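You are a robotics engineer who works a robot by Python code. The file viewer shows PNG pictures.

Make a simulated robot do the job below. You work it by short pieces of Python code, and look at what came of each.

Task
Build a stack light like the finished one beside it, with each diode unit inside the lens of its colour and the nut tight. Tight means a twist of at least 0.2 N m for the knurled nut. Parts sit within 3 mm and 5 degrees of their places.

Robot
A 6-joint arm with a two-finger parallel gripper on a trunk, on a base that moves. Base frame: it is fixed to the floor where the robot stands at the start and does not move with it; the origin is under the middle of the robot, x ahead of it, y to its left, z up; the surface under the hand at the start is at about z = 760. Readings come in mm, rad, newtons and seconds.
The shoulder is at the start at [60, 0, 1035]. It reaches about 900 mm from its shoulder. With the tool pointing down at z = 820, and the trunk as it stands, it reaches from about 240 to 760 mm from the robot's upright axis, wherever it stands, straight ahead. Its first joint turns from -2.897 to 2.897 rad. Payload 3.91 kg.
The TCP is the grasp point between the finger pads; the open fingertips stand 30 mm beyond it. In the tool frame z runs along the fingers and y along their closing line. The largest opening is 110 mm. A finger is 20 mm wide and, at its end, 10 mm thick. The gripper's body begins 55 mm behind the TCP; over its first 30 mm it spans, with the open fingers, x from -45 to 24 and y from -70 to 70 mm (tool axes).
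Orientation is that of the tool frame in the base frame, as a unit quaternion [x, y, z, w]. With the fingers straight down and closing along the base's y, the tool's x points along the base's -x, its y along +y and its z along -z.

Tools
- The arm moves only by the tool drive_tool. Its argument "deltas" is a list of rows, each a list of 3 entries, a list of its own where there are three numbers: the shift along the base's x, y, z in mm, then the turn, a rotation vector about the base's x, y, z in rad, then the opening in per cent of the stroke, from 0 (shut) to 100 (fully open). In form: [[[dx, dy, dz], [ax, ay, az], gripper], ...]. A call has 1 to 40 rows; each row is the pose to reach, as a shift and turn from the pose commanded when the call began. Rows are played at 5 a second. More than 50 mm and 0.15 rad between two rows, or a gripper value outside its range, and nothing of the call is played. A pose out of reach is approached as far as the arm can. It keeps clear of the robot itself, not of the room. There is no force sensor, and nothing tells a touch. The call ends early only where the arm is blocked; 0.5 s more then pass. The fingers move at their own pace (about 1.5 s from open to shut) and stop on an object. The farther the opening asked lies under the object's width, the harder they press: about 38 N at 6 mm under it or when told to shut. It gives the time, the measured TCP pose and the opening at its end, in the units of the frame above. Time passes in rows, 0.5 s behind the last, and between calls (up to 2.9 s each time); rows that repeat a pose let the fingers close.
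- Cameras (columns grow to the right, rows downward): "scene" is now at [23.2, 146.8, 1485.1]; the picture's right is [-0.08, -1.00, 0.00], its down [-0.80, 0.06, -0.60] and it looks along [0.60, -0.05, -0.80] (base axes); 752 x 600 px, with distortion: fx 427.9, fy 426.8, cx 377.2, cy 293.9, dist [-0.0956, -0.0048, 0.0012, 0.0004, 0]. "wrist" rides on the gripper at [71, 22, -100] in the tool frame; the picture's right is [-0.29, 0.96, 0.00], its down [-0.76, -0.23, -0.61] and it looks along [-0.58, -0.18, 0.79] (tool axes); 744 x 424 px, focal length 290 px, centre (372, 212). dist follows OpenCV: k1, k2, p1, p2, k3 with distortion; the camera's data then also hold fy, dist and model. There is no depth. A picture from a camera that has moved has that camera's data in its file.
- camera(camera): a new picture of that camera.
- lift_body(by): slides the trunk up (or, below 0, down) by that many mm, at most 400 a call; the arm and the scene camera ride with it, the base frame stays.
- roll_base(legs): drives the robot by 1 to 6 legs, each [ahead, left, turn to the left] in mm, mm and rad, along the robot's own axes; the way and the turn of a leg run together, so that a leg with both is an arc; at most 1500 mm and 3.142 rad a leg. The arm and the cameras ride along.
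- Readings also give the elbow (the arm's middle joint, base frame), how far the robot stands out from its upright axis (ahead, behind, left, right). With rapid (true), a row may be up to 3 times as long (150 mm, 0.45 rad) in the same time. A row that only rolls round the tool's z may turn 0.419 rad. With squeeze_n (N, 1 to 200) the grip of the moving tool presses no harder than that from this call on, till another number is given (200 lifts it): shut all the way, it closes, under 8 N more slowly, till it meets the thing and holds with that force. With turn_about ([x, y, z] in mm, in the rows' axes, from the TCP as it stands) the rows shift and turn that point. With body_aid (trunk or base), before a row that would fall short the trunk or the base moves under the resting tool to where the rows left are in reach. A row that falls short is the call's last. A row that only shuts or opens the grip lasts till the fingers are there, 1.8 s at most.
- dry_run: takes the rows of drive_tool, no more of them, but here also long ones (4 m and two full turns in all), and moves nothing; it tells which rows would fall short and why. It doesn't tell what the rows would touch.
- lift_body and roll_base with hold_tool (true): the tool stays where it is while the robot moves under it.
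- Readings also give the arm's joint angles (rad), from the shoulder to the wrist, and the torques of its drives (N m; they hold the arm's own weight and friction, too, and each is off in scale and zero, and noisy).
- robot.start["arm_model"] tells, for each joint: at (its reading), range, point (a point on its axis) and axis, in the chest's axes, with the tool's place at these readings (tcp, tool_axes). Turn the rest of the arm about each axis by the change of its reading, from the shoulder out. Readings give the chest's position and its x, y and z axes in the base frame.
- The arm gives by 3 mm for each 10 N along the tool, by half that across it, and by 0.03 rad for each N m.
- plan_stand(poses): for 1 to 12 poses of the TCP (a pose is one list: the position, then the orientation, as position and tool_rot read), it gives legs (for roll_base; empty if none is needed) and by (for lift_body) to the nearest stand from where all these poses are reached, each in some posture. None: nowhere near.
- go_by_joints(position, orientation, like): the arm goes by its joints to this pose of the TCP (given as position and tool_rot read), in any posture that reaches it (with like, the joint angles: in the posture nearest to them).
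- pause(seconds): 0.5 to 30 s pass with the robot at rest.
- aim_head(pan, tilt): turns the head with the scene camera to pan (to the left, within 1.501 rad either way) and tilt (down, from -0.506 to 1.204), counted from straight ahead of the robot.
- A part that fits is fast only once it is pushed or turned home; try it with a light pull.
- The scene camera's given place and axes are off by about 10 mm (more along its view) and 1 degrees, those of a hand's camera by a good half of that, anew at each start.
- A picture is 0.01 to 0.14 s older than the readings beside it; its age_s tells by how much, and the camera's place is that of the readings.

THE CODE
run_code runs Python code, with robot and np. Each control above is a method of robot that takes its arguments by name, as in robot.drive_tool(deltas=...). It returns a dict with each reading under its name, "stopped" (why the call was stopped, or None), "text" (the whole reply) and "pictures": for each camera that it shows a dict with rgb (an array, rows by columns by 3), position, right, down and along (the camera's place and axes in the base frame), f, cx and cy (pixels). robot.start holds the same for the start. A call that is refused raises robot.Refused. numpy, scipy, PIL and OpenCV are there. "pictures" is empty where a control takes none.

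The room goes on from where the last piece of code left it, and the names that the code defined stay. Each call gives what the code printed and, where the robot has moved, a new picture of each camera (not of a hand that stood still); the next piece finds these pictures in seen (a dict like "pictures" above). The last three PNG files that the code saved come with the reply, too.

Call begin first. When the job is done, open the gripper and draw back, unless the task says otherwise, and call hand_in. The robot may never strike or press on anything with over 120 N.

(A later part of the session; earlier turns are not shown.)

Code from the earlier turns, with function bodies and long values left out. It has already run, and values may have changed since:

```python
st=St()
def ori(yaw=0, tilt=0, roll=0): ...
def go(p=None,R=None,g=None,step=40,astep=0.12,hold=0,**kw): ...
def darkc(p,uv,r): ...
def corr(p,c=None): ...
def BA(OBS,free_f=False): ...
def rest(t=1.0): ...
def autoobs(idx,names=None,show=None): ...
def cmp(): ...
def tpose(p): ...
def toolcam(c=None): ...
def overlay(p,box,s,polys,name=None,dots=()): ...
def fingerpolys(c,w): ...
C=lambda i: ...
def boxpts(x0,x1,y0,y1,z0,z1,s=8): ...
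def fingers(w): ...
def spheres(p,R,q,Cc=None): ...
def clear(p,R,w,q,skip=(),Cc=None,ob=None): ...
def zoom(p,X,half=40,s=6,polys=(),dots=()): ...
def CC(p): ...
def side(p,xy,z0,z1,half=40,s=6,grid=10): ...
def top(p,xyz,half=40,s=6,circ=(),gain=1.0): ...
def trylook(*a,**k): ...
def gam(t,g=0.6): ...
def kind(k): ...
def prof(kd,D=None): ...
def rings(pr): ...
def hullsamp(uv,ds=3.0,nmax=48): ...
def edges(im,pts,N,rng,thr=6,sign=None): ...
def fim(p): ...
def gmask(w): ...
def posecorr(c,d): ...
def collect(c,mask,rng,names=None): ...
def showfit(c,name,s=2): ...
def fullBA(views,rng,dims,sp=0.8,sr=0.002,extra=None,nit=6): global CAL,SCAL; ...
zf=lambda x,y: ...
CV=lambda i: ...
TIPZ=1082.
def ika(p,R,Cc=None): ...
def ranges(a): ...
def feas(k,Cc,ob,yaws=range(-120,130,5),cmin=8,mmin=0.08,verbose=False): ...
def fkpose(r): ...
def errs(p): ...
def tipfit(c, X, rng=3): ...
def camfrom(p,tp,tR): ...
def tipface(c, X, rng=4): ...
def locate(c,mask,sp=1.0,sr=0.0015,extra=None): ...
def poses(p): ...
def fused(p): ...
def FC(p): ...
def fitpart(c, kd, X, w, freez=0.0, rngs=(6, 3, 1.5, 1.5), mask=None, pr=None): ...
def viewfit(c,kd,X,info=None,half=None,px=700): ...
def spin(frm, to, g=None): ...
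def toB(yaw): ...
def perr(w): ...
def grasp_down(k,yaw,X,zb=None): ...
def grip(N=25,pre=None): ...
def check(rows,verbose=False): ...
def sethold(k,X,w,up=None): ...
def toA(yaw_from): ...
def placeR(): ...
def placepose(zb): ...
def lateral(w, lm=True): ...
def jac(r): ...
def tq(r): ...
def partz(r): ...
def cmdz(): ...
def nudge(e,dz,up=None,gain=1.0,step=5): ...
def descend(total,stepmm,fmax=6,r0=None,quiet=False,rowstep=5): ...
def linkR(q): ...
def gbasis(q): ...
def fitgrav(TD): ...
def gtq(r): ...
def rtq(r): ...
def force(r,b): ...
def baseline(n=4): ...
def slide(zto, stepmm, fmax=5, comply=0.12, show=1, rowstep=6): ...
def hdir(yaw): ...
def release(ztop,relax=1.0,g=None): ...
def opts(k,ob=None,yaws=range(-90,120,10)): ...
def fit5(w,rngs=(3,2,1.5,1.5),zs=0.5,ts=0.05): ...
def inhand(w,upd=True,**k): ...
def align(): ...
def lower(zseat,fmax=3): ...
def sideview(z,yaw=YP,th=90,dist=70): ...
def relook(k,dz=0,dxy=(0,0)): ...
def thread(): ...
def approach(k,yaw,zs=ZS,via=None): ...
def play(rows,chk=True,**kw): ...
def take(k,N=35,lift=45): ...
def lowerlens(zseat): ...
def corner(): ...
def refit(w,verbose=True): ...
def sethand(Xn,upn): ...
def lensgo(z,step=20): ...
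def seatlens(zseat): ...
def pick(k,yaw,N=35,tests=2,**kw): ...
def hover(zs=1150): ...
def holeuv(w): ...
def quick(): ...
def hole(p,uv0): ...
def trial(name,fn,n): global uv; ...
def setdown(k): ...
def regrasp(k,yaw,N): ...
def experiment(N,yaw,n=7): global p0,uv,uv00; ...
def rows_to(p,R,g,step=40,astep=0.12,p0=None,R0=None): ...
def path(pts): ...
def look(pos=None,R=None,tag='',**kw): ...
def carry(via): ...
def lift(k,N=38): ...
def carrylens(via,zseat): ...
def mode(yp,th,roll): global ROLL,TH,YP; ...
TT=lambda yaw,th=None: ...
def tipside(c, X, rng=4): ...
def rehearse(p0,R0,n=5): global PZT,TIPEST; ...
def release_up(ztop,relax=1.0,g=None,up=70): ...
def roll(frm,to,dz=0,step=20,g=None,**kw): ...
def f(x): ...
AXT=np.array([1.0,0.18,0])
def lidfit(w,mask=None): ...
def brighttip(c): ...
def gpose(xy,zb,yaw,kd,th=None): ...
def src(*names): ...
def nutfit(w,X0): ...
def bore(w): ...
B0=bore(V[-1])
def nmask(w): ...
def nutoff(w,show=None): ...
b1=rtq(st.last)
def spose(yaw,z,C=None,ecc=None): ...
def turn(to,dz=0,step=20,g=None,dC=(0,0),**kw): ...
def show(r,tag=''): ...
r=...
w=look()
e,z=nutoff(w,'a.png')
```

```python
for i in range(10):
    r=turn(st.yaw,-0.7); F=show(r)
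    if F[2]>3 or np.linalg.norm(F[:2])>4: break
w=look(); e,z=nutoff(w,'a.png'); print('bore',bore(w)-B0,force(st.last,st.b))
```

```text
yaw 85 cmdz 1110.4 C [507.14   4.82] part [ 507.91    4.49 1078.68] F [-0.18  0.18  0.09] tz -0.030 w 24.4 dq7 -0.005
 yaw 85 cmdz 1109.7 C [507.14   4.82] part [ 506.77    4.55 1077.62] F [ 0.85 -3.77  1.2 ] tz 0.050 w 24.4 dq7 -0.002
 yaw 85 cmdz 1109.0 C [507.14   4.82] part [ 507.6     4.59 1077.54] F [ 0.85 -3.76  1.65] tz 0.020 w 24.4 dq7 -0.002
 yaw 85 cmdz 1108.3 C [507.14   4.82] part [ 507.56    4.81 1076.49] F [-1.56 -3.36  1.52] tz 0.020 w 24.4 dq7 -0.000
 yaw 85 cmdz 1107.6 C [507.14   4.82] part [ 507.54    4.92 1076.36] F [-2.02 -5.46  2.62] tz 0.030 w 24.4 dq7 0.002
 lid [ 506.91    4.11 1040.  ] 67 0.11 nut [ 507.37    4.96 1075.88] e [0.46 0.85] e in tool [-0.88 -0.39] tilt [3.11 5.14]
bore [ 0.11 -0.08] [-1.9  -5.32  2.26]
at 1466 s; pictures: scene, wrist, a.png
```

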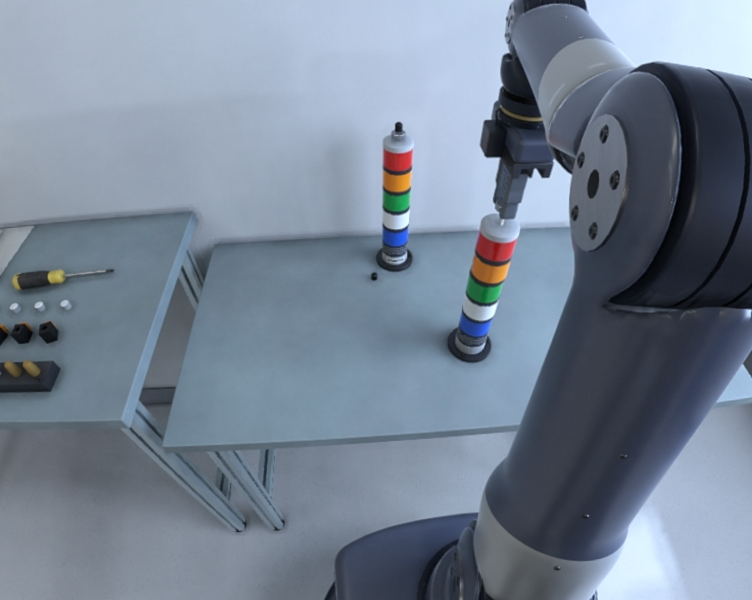

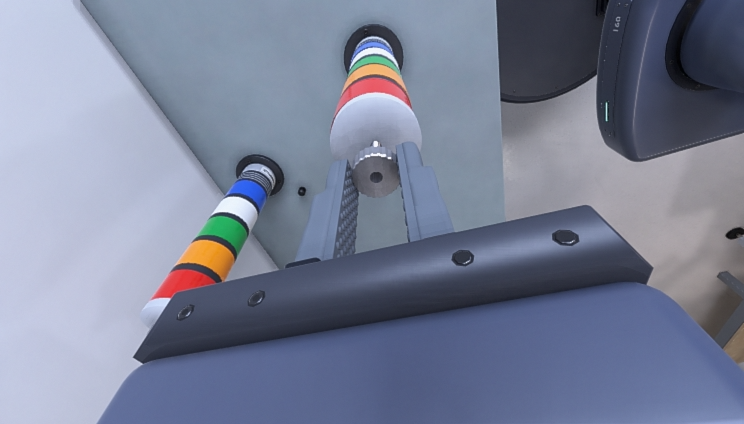

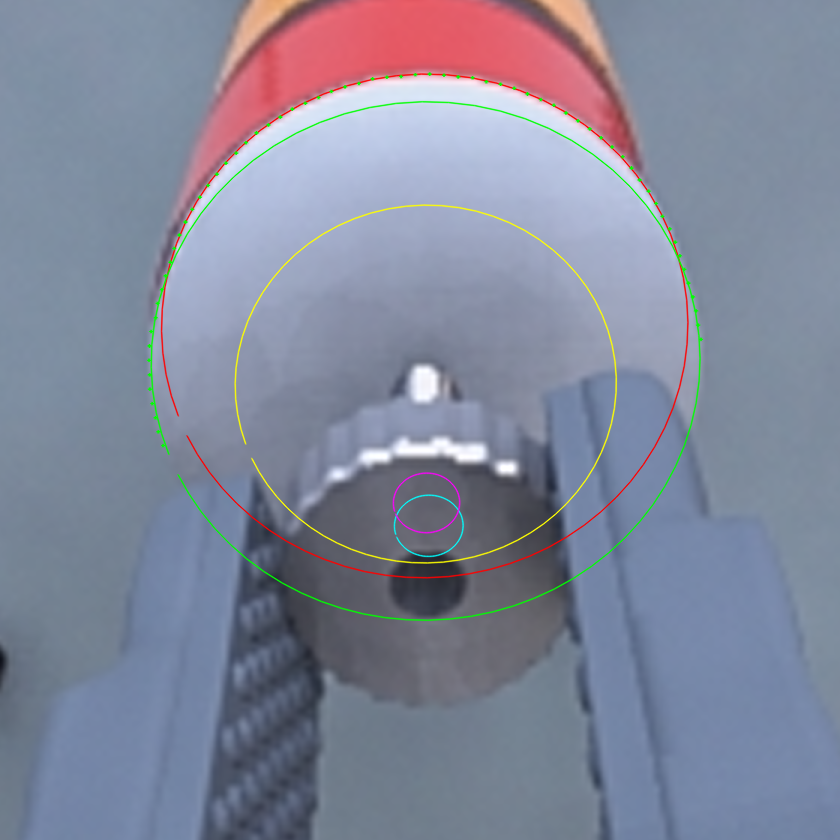

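```python
F=force(st.last,st.b)
r=turn(st.yaw,0,dC=np.clip(0.14*F[:2],-1,1)); F=show(r)
for i in range(8):
    d=np.clip(0.1*F[:2],-.7,.7) if np.linalg.norm(F[:2])>1.2 else (0,0)
    r=turn(st.yaw,-0.7,dC=d); F=show(r)
    if F[2]>4 or np.linalg.norm(F[:2])>9: break
w=look(); e,z=nutoff(w,'a.png'); print('bore',bore(w)-B0,force(st.last,st.b))
```

```text
yaw 85 cmdz 1107.6 C [506.87   4.07] part [ 507.3     4.6  1076.36] F [ 1.11 -3.39  0.49] tz -0.030 w 24.4 dq7 -0.000
 yaw 85 cmdz 1106.9 C [506.98   3.73] part [ 507.1     4.32 1075.16] F [ 0.27 -1.68  1.35] tz -0.000 w 24.4 dq7 -0.003
 yaw 85 cmdz 1106.2 C [507.01   3.57] part [ 507.9     4.23 1074.31] F [ 0.05 -0.37 -0.29] tz 0.050 w 24.4 dq7 -0.007
 yaw 85 cmdz 1105.5 C [507.01   3.57] part [ 507.01    4.08 1072.69] F [-0.35  0.26 -0.08] tz -0.030 w 24.4 dq7 -0.007
 yaw 85 cmdz 1104.8 C [507.01   3.57] part [ 507.01    4.08 1072.69] F [-0.1  -0.05 -0.19] tz -0.010 w 24.4 dq7 -0.007
 yaw 85 cmdz 1104.1 C [507.01   3.57] part [ 507.67    3.79 1072.92] F [ 0.02 -0.22 -0.63] tz 0.030 w 24.4 dq7 -0.005
 yaw 85 cmdz 1103.4 C [507.01   3.57] part [ 507.52    3.45 1070.67] F [-0.02  0.08 -0.47] tz -0.020 w 24.4 dq7 -0.007
 yaw 85 cmdz 1102.7 C [507.01   3.57] part [ 507.03    3.56 1070.05] F [ 0.08 -0.19 -0.37] tz 0.020 w 24.4 dq7 -0.007
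 yaw 85 cmdz 1102.0 C [507.01   3.57] part [ 506.47    4.08 1070.21] F [ 0.27 -0.36 -0.56] tz 0.040 w 24.4 dq7 -0.005
 lid [ 506.87    3.67 1040.  ] 62 0.13 nut [ 506.44    4.04 1069.94] e [-0.43  0.37] e in tool [-0.34  0.45] tilt [1.11 0.21]
bore [0.62 0.6 ] [ 0.29 -0.22 -0.56]
at 1471 s; pictures: scene, wrist, a.png
```

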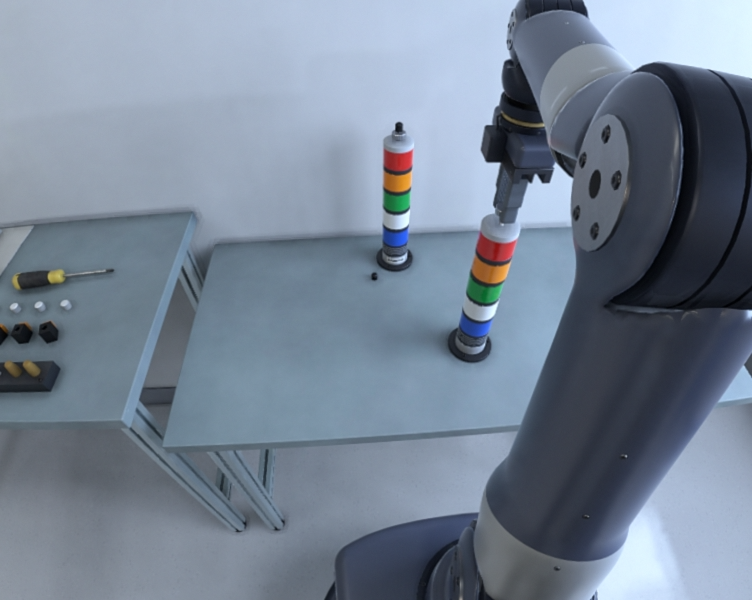

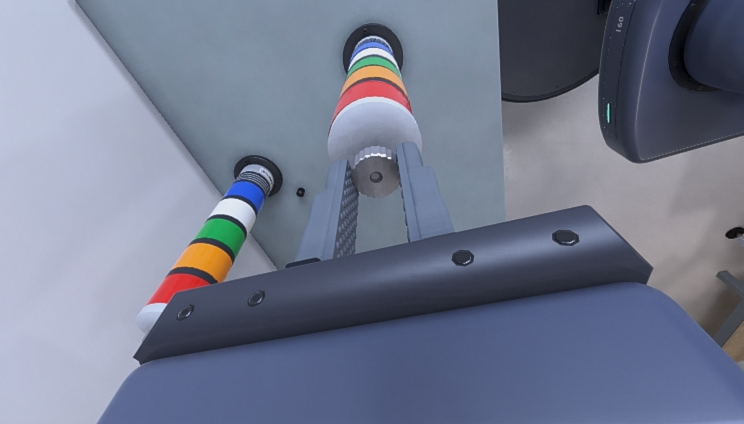

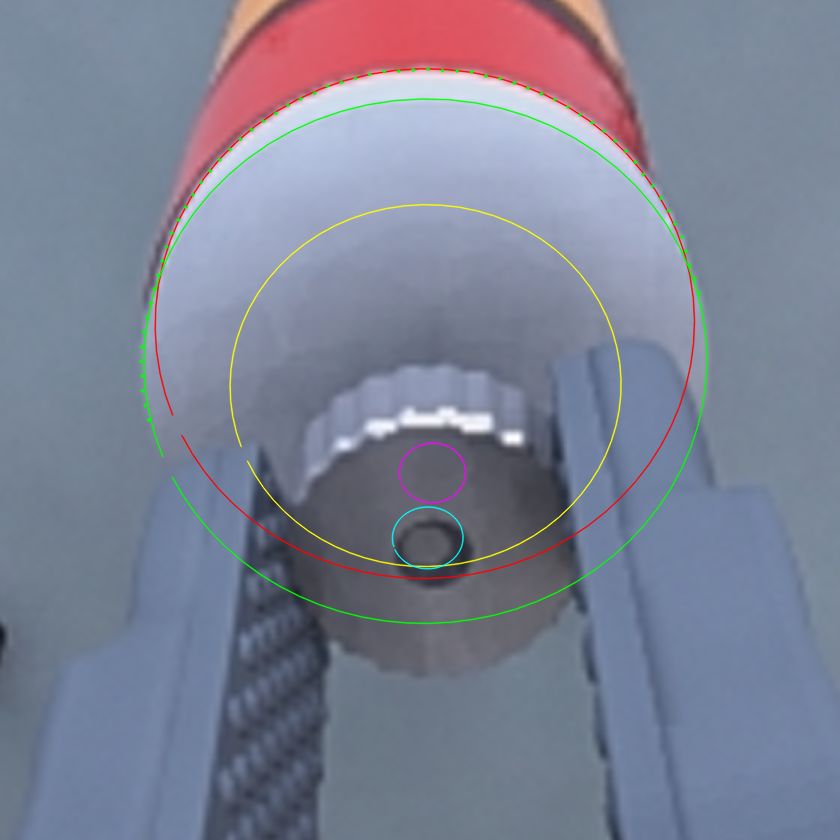

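```python
F=force(st.last,st.b)
for i in range(20):
    d=np.clip(0.1*F[:2],-.7,.7) if np.linalg.norm(F[:2])>1.2 else (0,0)
    r=turn(st.yaw,-0.8,dC=d); F=show(r)
    if F[2]>4 or np.linalg.norm(F[:2])>9: break
w=look(); e,z=nutoff(w,'a.png'); print(force(st.last,st.b))
```

```text
yaw 85 cmdz 1101.2 C [507.01   3.57] part [ 507.74    3.71 1068.81] F [-0.16 -0.01  0.17] tz 0.010 w 24.4 dq7 -0.005
 yaw 85 cmdz 1100.4 C [507.01   3.57] part [ 507.32    3.83 1067.88] F [ 0.31 -0.96 -0.19] tz 0.020 w 24.4 dq7 -0.003
 yaw 85 cmdz 1099.6 C [507.01   3.57] part [ 506.72    4.46 1066.59] F [ 0.48 -1.32 -0.25] tz 0.010 w 24.4 dq7 -0.003
 yaw 85 cmdz 1098.8 C [507.06   3.43] part [ 506.88    4.44 1065.26] F [-0.48 -0.67  0.82] tz -0.000 w 24.4 dq7 -0.003
 yaw 85 cmdz 1098.0 C [507.06   3.43] part [ 506.79    4.4  1065.01] F [ 0.08 -0.01 -0.19] tz -0.040 w 24.4 dq7 -0.005
 yaw 85 cmdz 1097.2 C [507.06   3.43] part [ 506.65    4.14 1065.06] F [ 0.06  0.02 -0.48] tz -0.000 w 24.4 dq7 -0.005
 yaw 85 cmdz 1096.4 C [507.06   3.43] part [ 507.49    3.71 1064.26] F [-0.57  0.14  0.27] tz 0.040 w 24.4 dq7 -0.005
 yaw 85 cmdz 1095.6 C [507.06   3.43] part [ 507.67    3.19 1062.41] F [-0.1   0.17  0.31] tz 0.010 w 24.4 dq7 -0.007
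Traceback (most recent call last):
  File "code101", line 4, in <module>
    r=turn(st.yaw,-0.8,dC=d); F=show(r)
  File "code98", line 11, in turn
    return play(rows,**kw)
  File "code57", line 6, in play
    if chk: check(rows)
            ~~~~~^^^^^^
  File "code34", line 14, in check
    if c[0]<st.minclr: raise RuntimeError(f'clearance {c} at {p}')
                       ^^^^^^^^^^^^^^^^^^^^^^^^^^^^^^^^^^^^^^^^^^^
RuntimeError: clearance (7.8, 'stack', 'fing') at [ 507.07    3.92 1094.84]
at 1474 s; pictures: scene, wrist
```

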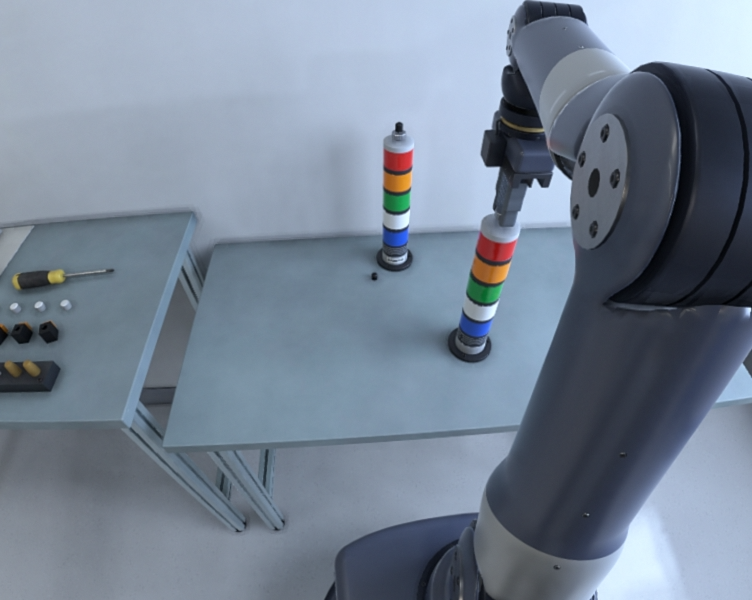

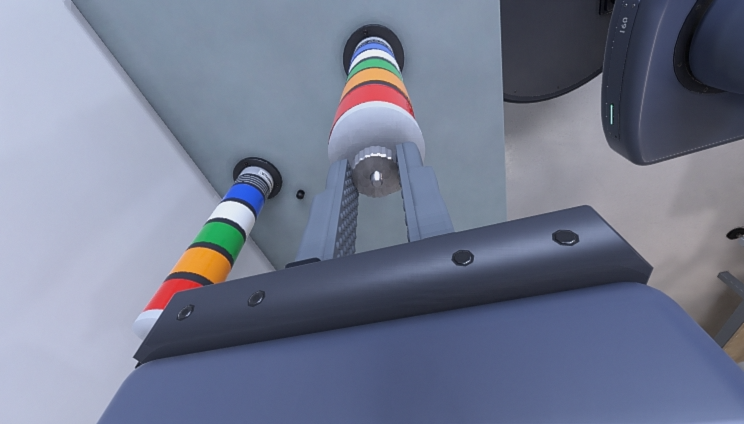

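```python
st.skip=('rod','stack')
F=force(st.last,st.b)
for i in range(14):
    d=np.clip(0.1*F[:2],-.7,.7) if np.linalg.norm(F[:2])>1.2 else (0,0)
    r=turn(st.yaw,-0.7,dC=d); F=show(r)
    if F[2]>4 or np.linalg.norm(F[:2])>9: break
w=look(); e,z=nutoff(w,'a.png'); print(force(st.last,st.b))
```

```text
yaw 85 cmdz 1094.9 C [507.06   3.43] part [ 507.67    3.24 1062.36] F [-0.17  0.23  0.12] tz 0.010 w 24.4 dq7 -0.007
 yaw 85 cmdz 1094.2 C [507.06   3.43] part [ 507.48    3.8  1062.04] F [-0.05 -0.22 -0.31] tz 0.050 w 24.4 dq7 -0.007
 yaw 85 cmdz 1093.5 C [507.06   3.43] part [ 506.69    3.37 1061.2 ] F [0.02 0.52 0.21] tz -0.050 w 24.4 dq7 -0.007
 yaw 85 cmdz 1092.8 C [507.06   3.43] part [ 506.76    3.15 1061.05] F [ 0.02 -0.39 -0.59] tz 0.010 w 24.4 dq7 -0.007
 yaw 85 cmdz 1092.1 C [507.06   3.43] part [ 507.23    3.13 1060.24] F [1.26 1.27 0.28] tz -0.030 w 24.4 dq7 -0.009
 yaw 85 cmdz 1091.4 C [507.18   3.56] part [ 507.42    3.49 1059.99] F [-0.31  0.01 -0.02] tz 0.010 w 24.4 dq7 -0.005
 yaw 85 cmdz 1090.7 C [507.18   3.56] part [ 507.49    3.17 1059.58] F [-0.92  1.61  0.1 ] tz -0.020 w 24.4 dq7 -0.007
 yaw 85 cmdz 1090.0 C [507.09   3.72] part [ 506.93    3.57 1058.2 ] F [ 0.89  2.49 -0.56] tz -0.000 w 24.4 dq7 -0.009
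 yaw 85 cmdz 1089.3 C [507.18   3.97] part [ 507.25    3.9  1058.21] F [ 1.36 -0.95  1.38] tz 0.060 w 24.4 dq7 -0.007
 yaw 85 cmdz 1088.6 C [507.32   3.88] part [ 507.22    3.77 1058.26] F [1.68 1.73 4.43] tz -0.030 w 24.4 dq7 -0.007
 lid [ 506.83    3.74 1040.  ] 65 0.1 nut [ 507.03    3.75 1058.58] e [0.2  0.01] e in tool [-0.03 -0.2 ] tilt [ 0.34 -0.93]
[1.87 1.16 3.64]
at 1479 s; pictures: scene, wrist, a.png
```

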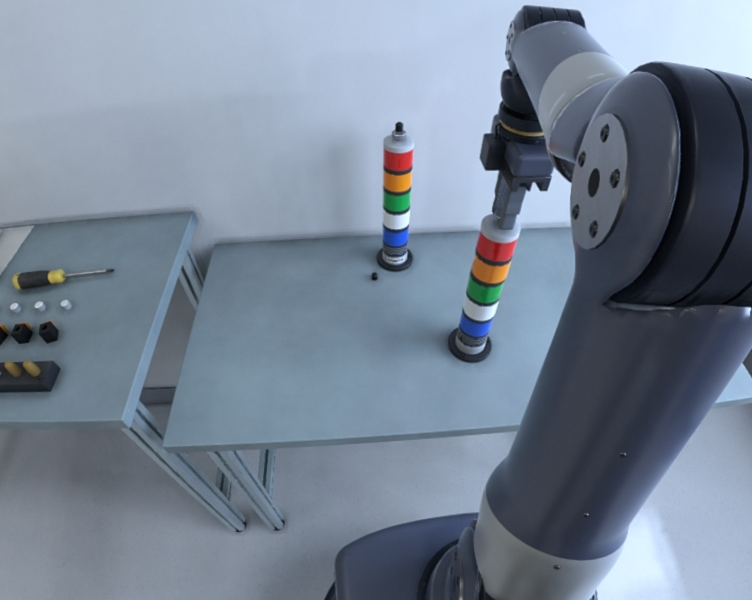

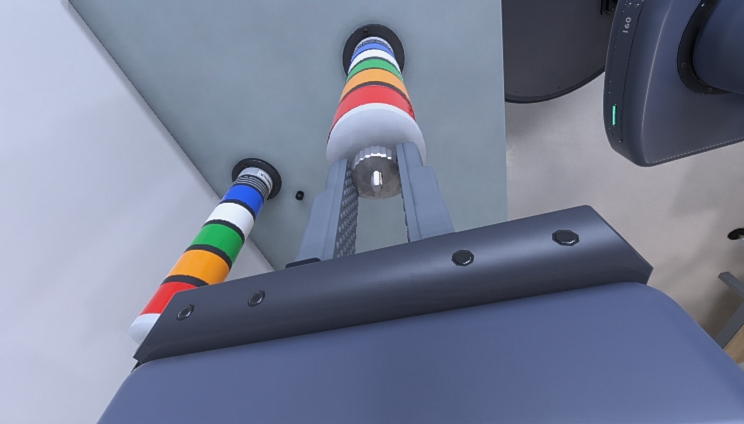

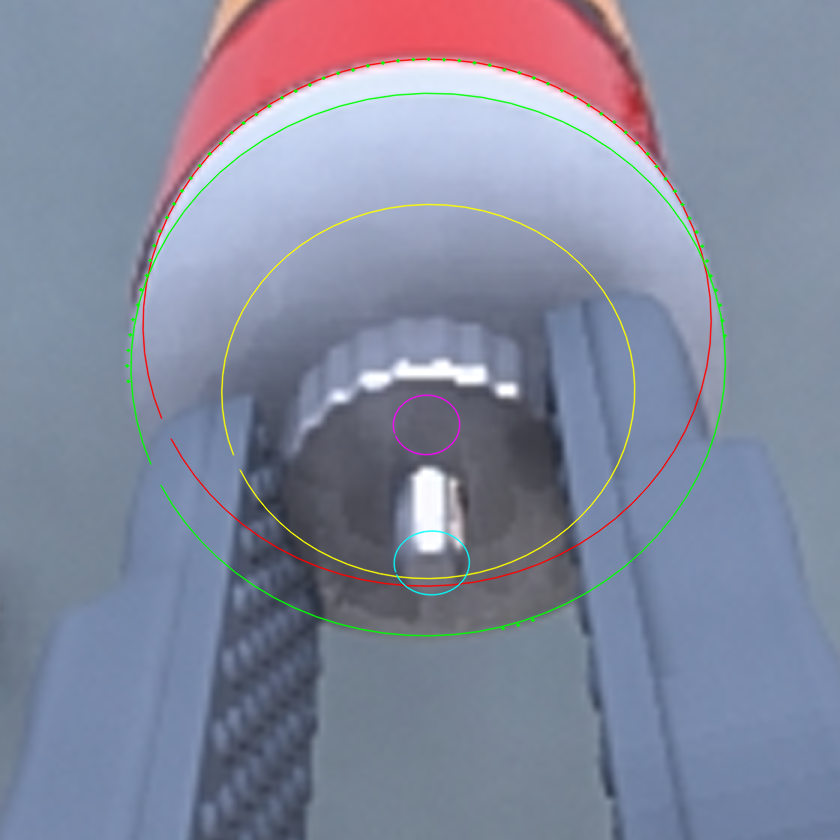

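```python
def stroke(to,step=20,fz=4.0,tmax=0.12,pitch=1.0):
    F=force(st.last,st.b)
    while st.yaw>to+0.1:
        y=max(to,st.yaw-step); d=np.clip(0.08*F[:2],-.5,.5) if np.linalg.norm(F[:2])>1.5 else (0,0)
        dz=-pitch*(st.yaw-y)/360+np.clip(0.1*(F[2]-fz),-0.3,0.5)
        r=turn(y,dz,step=min(step,12),dC=d); F=show(r); t=(rtq(r)-st.b)[5]
        if abs(t)>tmax or np.linalg.norm(F[:2])>14 or abs(F[2])>15: return True
    return False
print(stroke(-35))
w=look(); e,z=nutoff(w,'a.png'); print(force(st.last,st.b))
```

```text
yaw 65 cmdz 1088.5 C [507.46   3.97] part [ 507.13    3.72 1058.17] F [2.15 1.5  3.37] tz 0.030 w 24.4 dq7 -0.006
 yaw 45 cmdz 1088.4 C [507.64   4.09] part [ 506.98    3.61 1058.35] F [-1.3  -0.42  3.52] tz 0.020 w 24.4 dq7 -0.006
 yaw 25 cmdz 1088.3 C [507.64   4.09] part [ 507.25    3.74 1058.32] F [-1.15 -0.62  5.42] tz 0.020 w 24.4 dq7 -0.002
 yaw 5 cmdz 1088.4 C [507.64   4.09] part [ 507.66    4.21 1058.05] F [-4.02 -2.42  5.45] tz -0.030 w 24.4 dq7 -0.006
 yaw -15 cmdz 1088.5 C [507.31   3.9 ] part [ 507.71    4.32 1058.13] F [-1.52 -2.81  5.54] tz 0.010 w 24.4 dq7 -0.008
 yaw -35 cmdz 1088.6 C [507.19   3.67] part [ 507.83    4.13 1058.26] F [ 1.57 -0.82  5.26] tz -0.000 w 24.4 dq7 -0.009
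False
 lid [ 507.7     4.66 1040.  ] 65 0.17 nut [ 508.03    4.63 1057.95] e [ 0.33 -0.03] e in tool [-0.29  0.16] tilt [-3.23 -0.89]
[ 1.58 -0.68  5.26]
at 1484 s; pictures: scene, wrist, a.png
```

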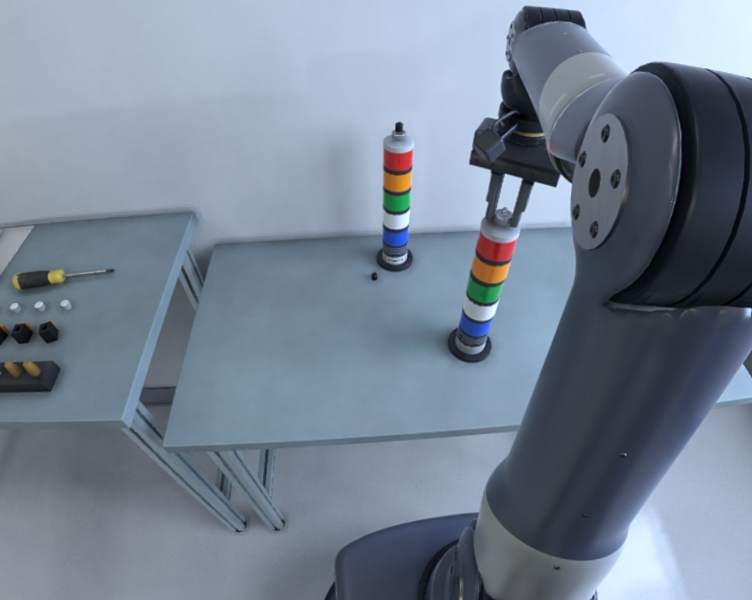

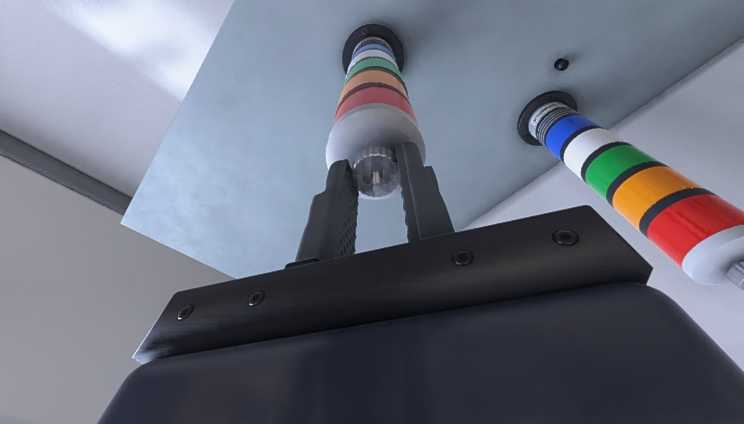

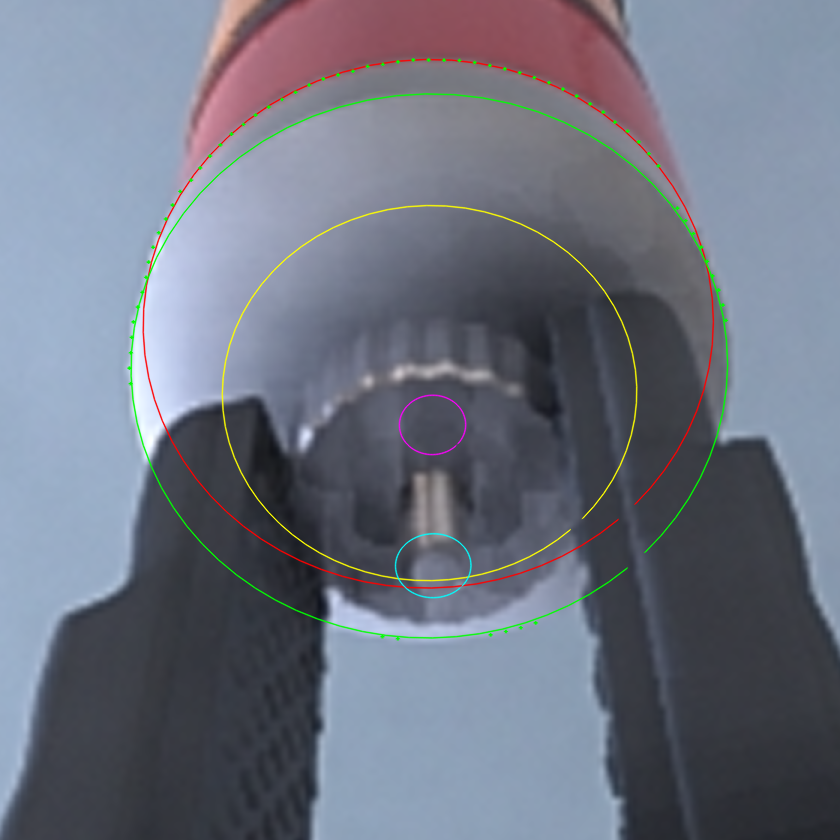

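```python
print(stroke(-175,fz=5))
w=look(); e,z=nutoff(w); print(force(st.last,st.b))
z0=st.p[2]
for i in range(6):
    r=turn(st.yaw,0.7); F=show(r)
    if F[2]<-3: break
w=look(); e,z=nutoff(w,'a.png'); print(force(st.last,st.b))
```

```text
yaw -55 cmdz 1088.6 C [507.32   3.62] part [ 507.89    4.   1058.36] F [ 1.37 -0.88  3.2 ] tz 0.030 w 24.4 dq7 -0.006
 yaw -75 cmdz 1088.3 C [507.43   3.55] part [ 507.99    3.96 1058.19] F [ 0.86 -0.91  3.35] tz 0.030 w 24.4 dq7 -0.006
 yaw -95 cmdz 1088.1 C [507.43   3.55] part [ 508.12    3.66 1058.26] F [-1.7  -0.27  3.39] tz 0.020 w 24.4 dq7 -0.002
 yaw -115 cmdz 1087.9 C [507.29   3.52] part [ 507.94    3.34 1058.26] F [ 1.39 -0.76  3.24] tz 0.040 w 24.4 dq7 -0.005
 yaw -135 cmdz 1087.7 C [507.4    3.46] part [ 508.28    4.41 1058.12] F [ 1.5  -0.87  5.45] tz 0.020 w 24.4 dq7 -0.004
 yaw -155 cmdz 1087.7 C [507.52   3.39] part [ 508.09    4.28 1057.68] F [ 1.31 -0.68  5.57] tz 0.010 w 24.4 dq7 -0.007
 yaw -175 cmdz 1087.7 C [507.52   3.39] part [ 508.02    4.17 1057.63] F [ 1.41 -0.61  5.87] tz -0.020 w 24.4 dq7 -0.005
False
 lid [ 507.31    4.46 1040.  ] 69 0.09 nut [ 507.51    4.42 1057.59] e [ 0.2  -0.04] e in tool [0.2  0.06] tilt [-1.08  2.98]
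[ 1.21 -0.6   5.35]
 yaw -175 cmdz 1088.4 C [507.52   3.39] part [ 508.05    4.29 1057.63] F [ 1.52 -0.89  2.52] tz 0.020 w 24.4 dq7 -0.003
 yaw -175 cmdz 1089.1 C [507.52   3.39] part [ 508.04    4.38 1058.  ] F [1.66 2.28 0.3 ] tz -0.040 w 24.4 dq7 -0.005
 yaw -175 cmdz 1089.8 C [507.52   3.39] part [ 508.1     4.51 1058.03] F [1.59 1.47 1.58] tz -0.010 w 24.4 dq7 -0.005
 yaw -175 cmdz 1090.5 C [507.52   3.39] part [ 507.85    4.23 1057.56] F [-1.91 -0.   -0.34] tz 0.050 w 24.4 dq7 -0.003
 yaw -175 cmdz 1091.2 C [507.52   3.39] part [ 508.06    4.24 1057.97] F [ 1.78  1.61 -4.67] tz -0.070 w 24.4 dq7 -0.005
 lid [ 507.35    4.51 1040.  ] 68 0.09 nut [ 507.6     4.46 1057.81] e [ 0.25 -0.05] e in tool [0.24 0.07] tilt [-1.32  3.83]
[ 0.79  1.44 -4.18]
at 1492 s; pictures: scene, wrist, a.png
```

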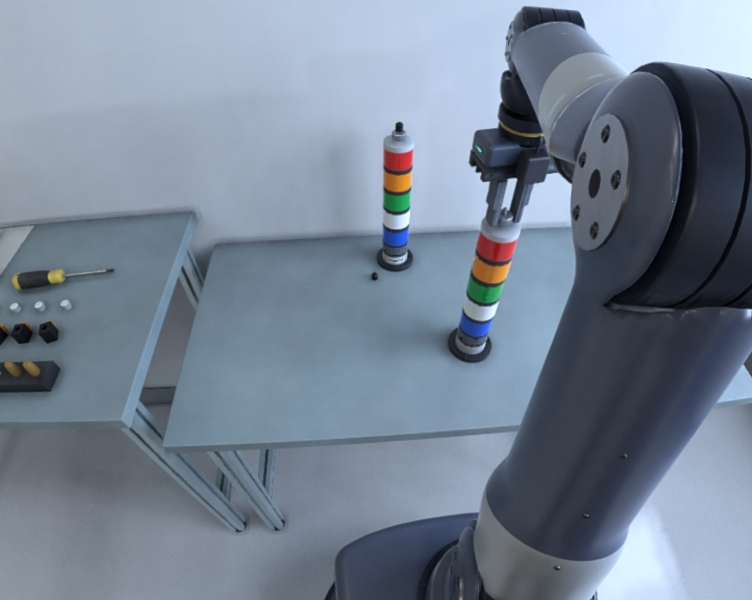

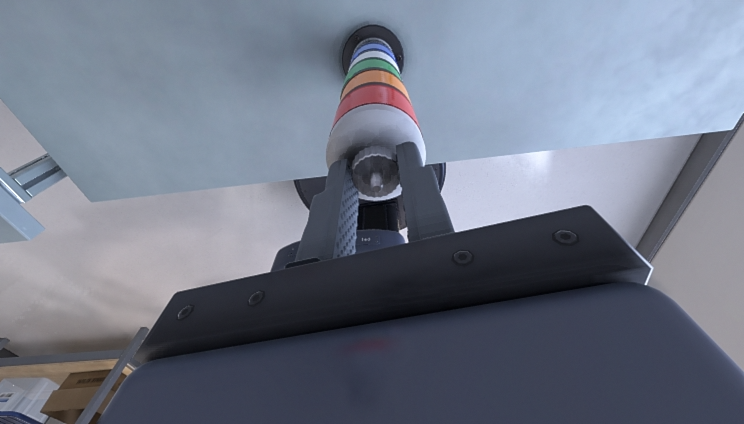

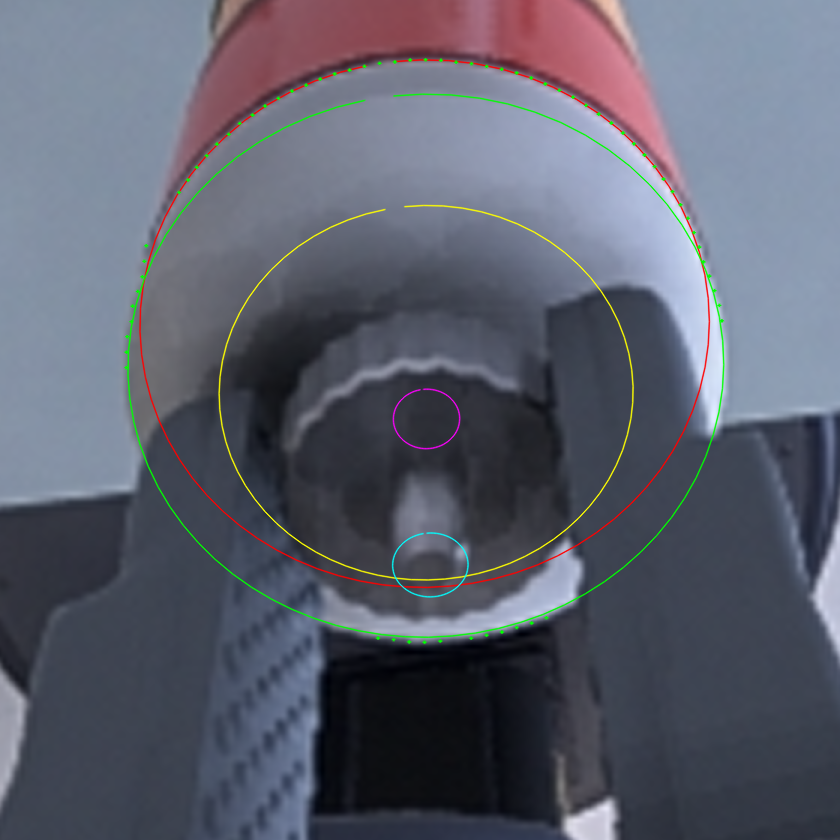

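```python
def rewind(to=145,zn=None,gopen=32):
    if zn is not None: turn(st.yaw,zn-st.p[2])
    H=st.held; st.held=None
    go(g=(st.last['gripper_width']+3.5)/1.1); go(g=gopen)
    st.ecc=np.zeros(3); turn(to,step=22)
    b=baseline(3)
    wd=grip(38,29); st.held=H; H['w']=wd-1; H['X']=np.r_[AXT[:2],H['X'][2]]
    return show(st.last,'regrip')
rewind(145,1090.0)
w=look(); e,z=nutoff(w,'a.png')
print(stroke(-175,fz=1.0))
w=look(); e,z=nutoff(w,'b.png'); print(force(st.last,st.b))
```

```text
regrip yaw 145 cmdz 1090.0 C [507.52   3.39] part [ 507.68    4.09 1058.61] F [ 0.75  1.52 -0.97] tz -0.023 w 24.3 dq7 -0.002
 lid [ 507.05    4.49 1040.  ] 70 0.12 nut [ 507.29    4.43 1058.44] e [ 0.24 -0.06] e in tool [ 0.23 -0.09] tilt [-1.01 -0.62]
 yaw 125 cmdz 1089.8 C [507.59   3.52] part [ 507.6     4.25 1058.4 ] F [-1.27  2.7  -1.19] tz 0.017 w 24.3 dq7 -0.005
 yaw 105 cmdz 1089.5 C [507.49   3.74] part [ 507.51    3.96 1058.57] F [1.67 2.2  0.81] tz -0.003 w 24.3 dq7 0.002
 yaw 85 cmdz 1089.4 C [507.62   3.91] part [ 507.47    4.27 1058.19] F [-2.   -0.03  0.64] tz -0.003 w 24.3 dq7 -0.000
 yaw 65 cmdz 1089.3 C [507.46   3.91] part [ 507.65    4.12 1058.08] F [1.19 1.93 1.3 ] tz 0.007 w 24.3 dq7 -0.006
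 yaw 45 cmdz 1089.3 C [507.56   4.07] part [ 507.68    4.57 1058.14] F [-1.35  0.25  0.95] tz -0.023 w 24.3 dq7 -0.002
 yaw 25 cmdz 1089.2 C [507.56   4.07] part [ 507.89    4.39 1058.11] F [-1.83 -0.34  1.  ] tz 0.007 w 24.3 dq7 -0.004
 yaw 5 cmdz 1089.2 C [507.41   4.04] part [ 507.88    4.46 1058.09] F [ 1.66 -1.27  1.2 ] tz -0.003 w 24.3 dq7 -0.002
 yaw -15 cmdz 1089.1 C [507.55   3.94] part [ 507.91    4.45 1057.8 ] F [ 1.9  -0.57  3.87] tz -0.003 w 24.3 dq7 0.001
 yaw -35 cmdz 1089.4 C [507.7    3.89] part [ 507.92    4.37 1057.78] F [ 1.98 -1.32  0.95] tz -0.013 w 24.3 dq7 -0.004
 yaw -55 cmdz 1089.3 C [507.86   3.79] part [ 508.22    4.39 1057.7 ] F [-1.86 -0.88 -1.46] tz 0.007 w 24.3 dq7 -0.002
 yaw -75 cmdz 1089.0 C [507.71   3.72] part [ 508.2     4.29 1057.7 ] F [-2.76 -0.72 -1.94] tz 0.017 w 24.3 dq7 0.003
 yaw -95 cmdz 1088.7 C [507.49   3.66] part [ 507.94    4.27 1057.75] F [ 0.05 -1.08  0.78] tz -0.003 w 24.3 dq7 -0.002
 yaw -115 cmdz 1088.6 C [507.49   3.66] part [ 508.11    4.11 1057.75] F [-1.8  -0.95  3.17] tz 0.007 w 24.3 dq7 -0.002
 yaw -135 cmdz 1088.7 C [507.34   3.58] part [ 508.02    4.46 1057.89] F [-1.67  1.93  0.87] tz -0.013 w 24.3 dq7 -0.000
 yaw -155 cmdz 1088.7 C [507.21   3.74] part [ 508.11    4.38 1057.77] F [-1.65  2.03  1.31] tz -0.003 w 24.3 dq7 -0.000
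 yaw -175 cmdz 1088.6 C [507.08   3.9 ] part [ 508.08    4.57 1058.05] F [-1.86  2.29  1.24] tz -0.023 w 24.3 dq7 0.003
False
 lid [ 507.09    4.85 1040.  ] 68 0.12 nut [ 507.49    4.72 1058.08] e [ 0.4  -0.13] e in tool [0.39 0.17] tilt [1.19 4.05]
[-1.79  2.16  1.38]
at 1513 s; pictures: scene, wrist, a.png, b.png
```

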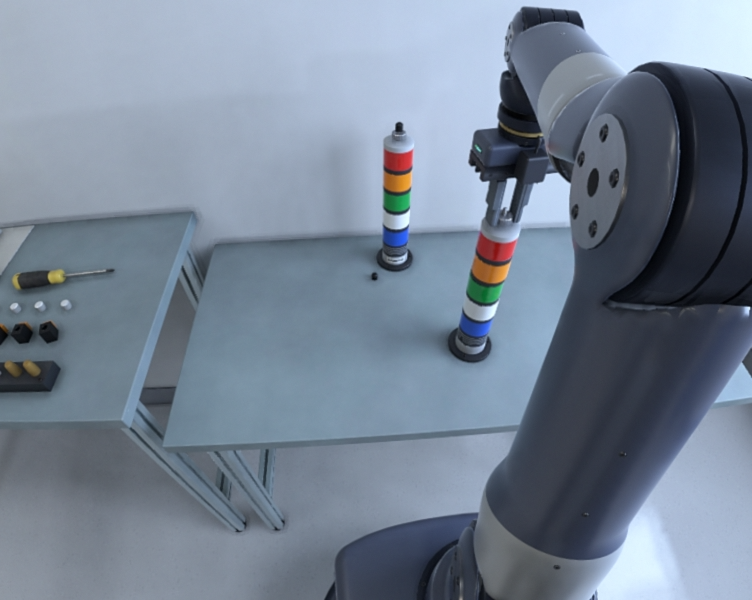

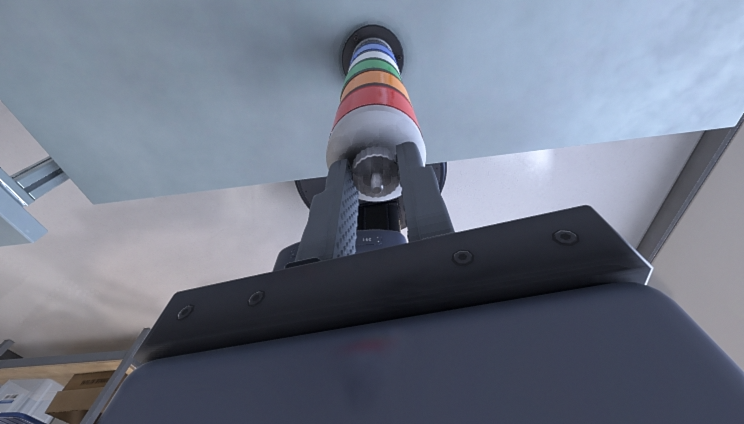

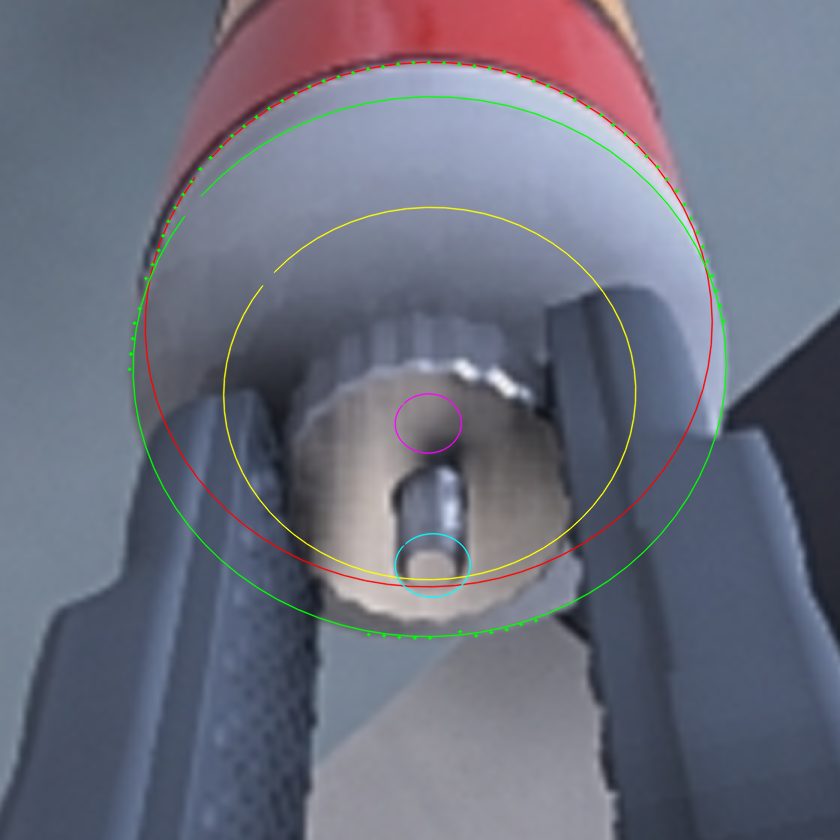

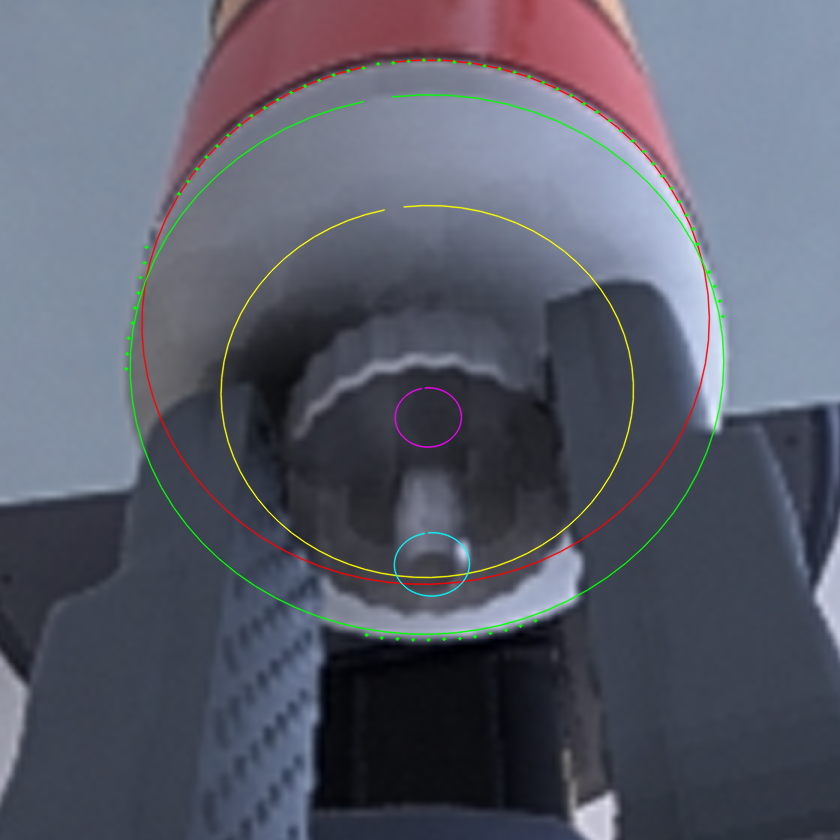

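```python
rewind(145,st.p[2]+0.2)
w=look(); e,z=nutoff(w)
print(stroke(-175,fz=1.0,tmax=0.09))
w=look(); e,z=nutoff(w,'b.png'); print(force(st.last,st.b))
```

```text
regrip yaw 145 cmdz 1088.8 C [507.08   3.9 ] part [ 507.76    4.1  1057.24] F [ 0.89  1.09 -1.5 ] tz -0.013 w 24.1 dq7 -0.005
 lid [ 507.11    4.59 1040.  ] 69 0.12 nut [ 507.68    4.27 1056.92] e [ 0.57 -0.32] e in tool [ 0.65 -0.06] tilt [ 3.57 -0.99]
 yaw 125 cmdz 1088.5 C [507.14   4.01] part [ 507.61    4.29 1057.44] F [ 1.23 -1.24 -1.74] tz -0.013 w 24.1 dq7 -0.000
 yaw 105 cmdz 1088.2 C [507.24   3.91] part [ 507.36    3.89 1057.47] F [ 1.33 -1.34  0.7 ] tz 0.027 w 24.1 dq7 -0.003
 yaw 85 cmdz 1088.1 C [507.35   3.8 ] part [ 507.52    3.76 1057.74] F [-0.88  2.12  0.96] tz 0.037 w 24.1 dq7 -0.009
 yaw 65 cmdz 1088.0 C [507.28   3.97] part [ 507.55    4.14 1057.36] F [-2.03 -0.71  0.92] tz 0.027 w 24.1 dq7 -0.001
 yaw 45 cmdz 1088.0 C [507.12   3.92] part [ 507.23    4.3  1057.24] F [-2.2  -0.71  0.62] tz 0.017 w 24.1 dq7 -0.004
 yaw 25 cmdz 1087.9 C [506.94   3.86] part [ 507.3     4.49 1057.13] F [ 0.74 -1.23  2.77] tz -0.023 w 24.1 dq7 -0.004
 yaw 5 cmdz 1088.0 C [506.94   3.86] part [ 507.53    4.27 1057.76] F [ 0.56 -1.16  2.66] tz -0.013 w 24.1 dq7 -0.002
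 yaw -15 cmdz 1088.1 C [506.94   3.86] part [ 507.74    4.53 1057.34] F [1.91 1.49 0.99] tz 0.027 w 24.1 dq7 -0.001
 yaw -35 cmdz 1088.1 C [507.09   3.98] part [ 507.86    4.52 1057.34] F [1.91 1.63 1.09] tz 0.017 w 24.1 dq7 -0.004
 yaw -55 cmdz 1088.0 C [507.25   4.11] part [ 507.78    4.67 1056.41] F [ 1.31  1.86 -0.88] tz 0.027 w 24.1 dq7 0.000
 yaw -75 cmdz 1087.8 C [507.35   4.26] part [ 507.92    4.44 1056.46] F [-1.93  1.96  1.  ] tz 0.017 w 24.1 dq7 -0.002
 yaw -95 cmdz 1087.7 C [507.2    4.42] part [ 507.97    4.42 1056.35] F [ 1.21 -0.74  1.08] tz 0.017 w 24.1 dq7 0.003
 yaw -115 cmdz 1087.7 C [507.2    4.42] part [ 508.26    4.37 1056.26] F [ 1.96 -0.95  1.73] tz 0.007 w 24.1 dq7 0.005
 yaw -135 cmdz 1087.7 C [507.35   4.34] part [ 508.47    4.45 1056.61] F [2.22 1.07 1.87] tz -0.013 w 24.1 dq7 0.002
 yaw -155 cmdz 1087.7 C [507.53   4.43] part [ 508.42    4.19 1056.36] F [2.42 1.05 3.8 ] tz 0.017 w 24.1 dq7 0.003
 yaw -175 cmdz 1087.9 C [507.72   4.51] part [ 508.2     4.18 1056.25] F [ 2.11 -1.23 -1.19] tz -0.003 w 24.1 dq7 0.002
False
 lid [ 506.99    4.52 1040.  ] 68 0.06 nut [ 507.75    4.5  1056.2 ] e [ 0.76 -0.01] e in tool [0.75 0.08] tilt [1.71 1.53]
[ 1.32 -1.2  -1.31]
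at 1534 s; pictures: scene, wrist, b.png
```

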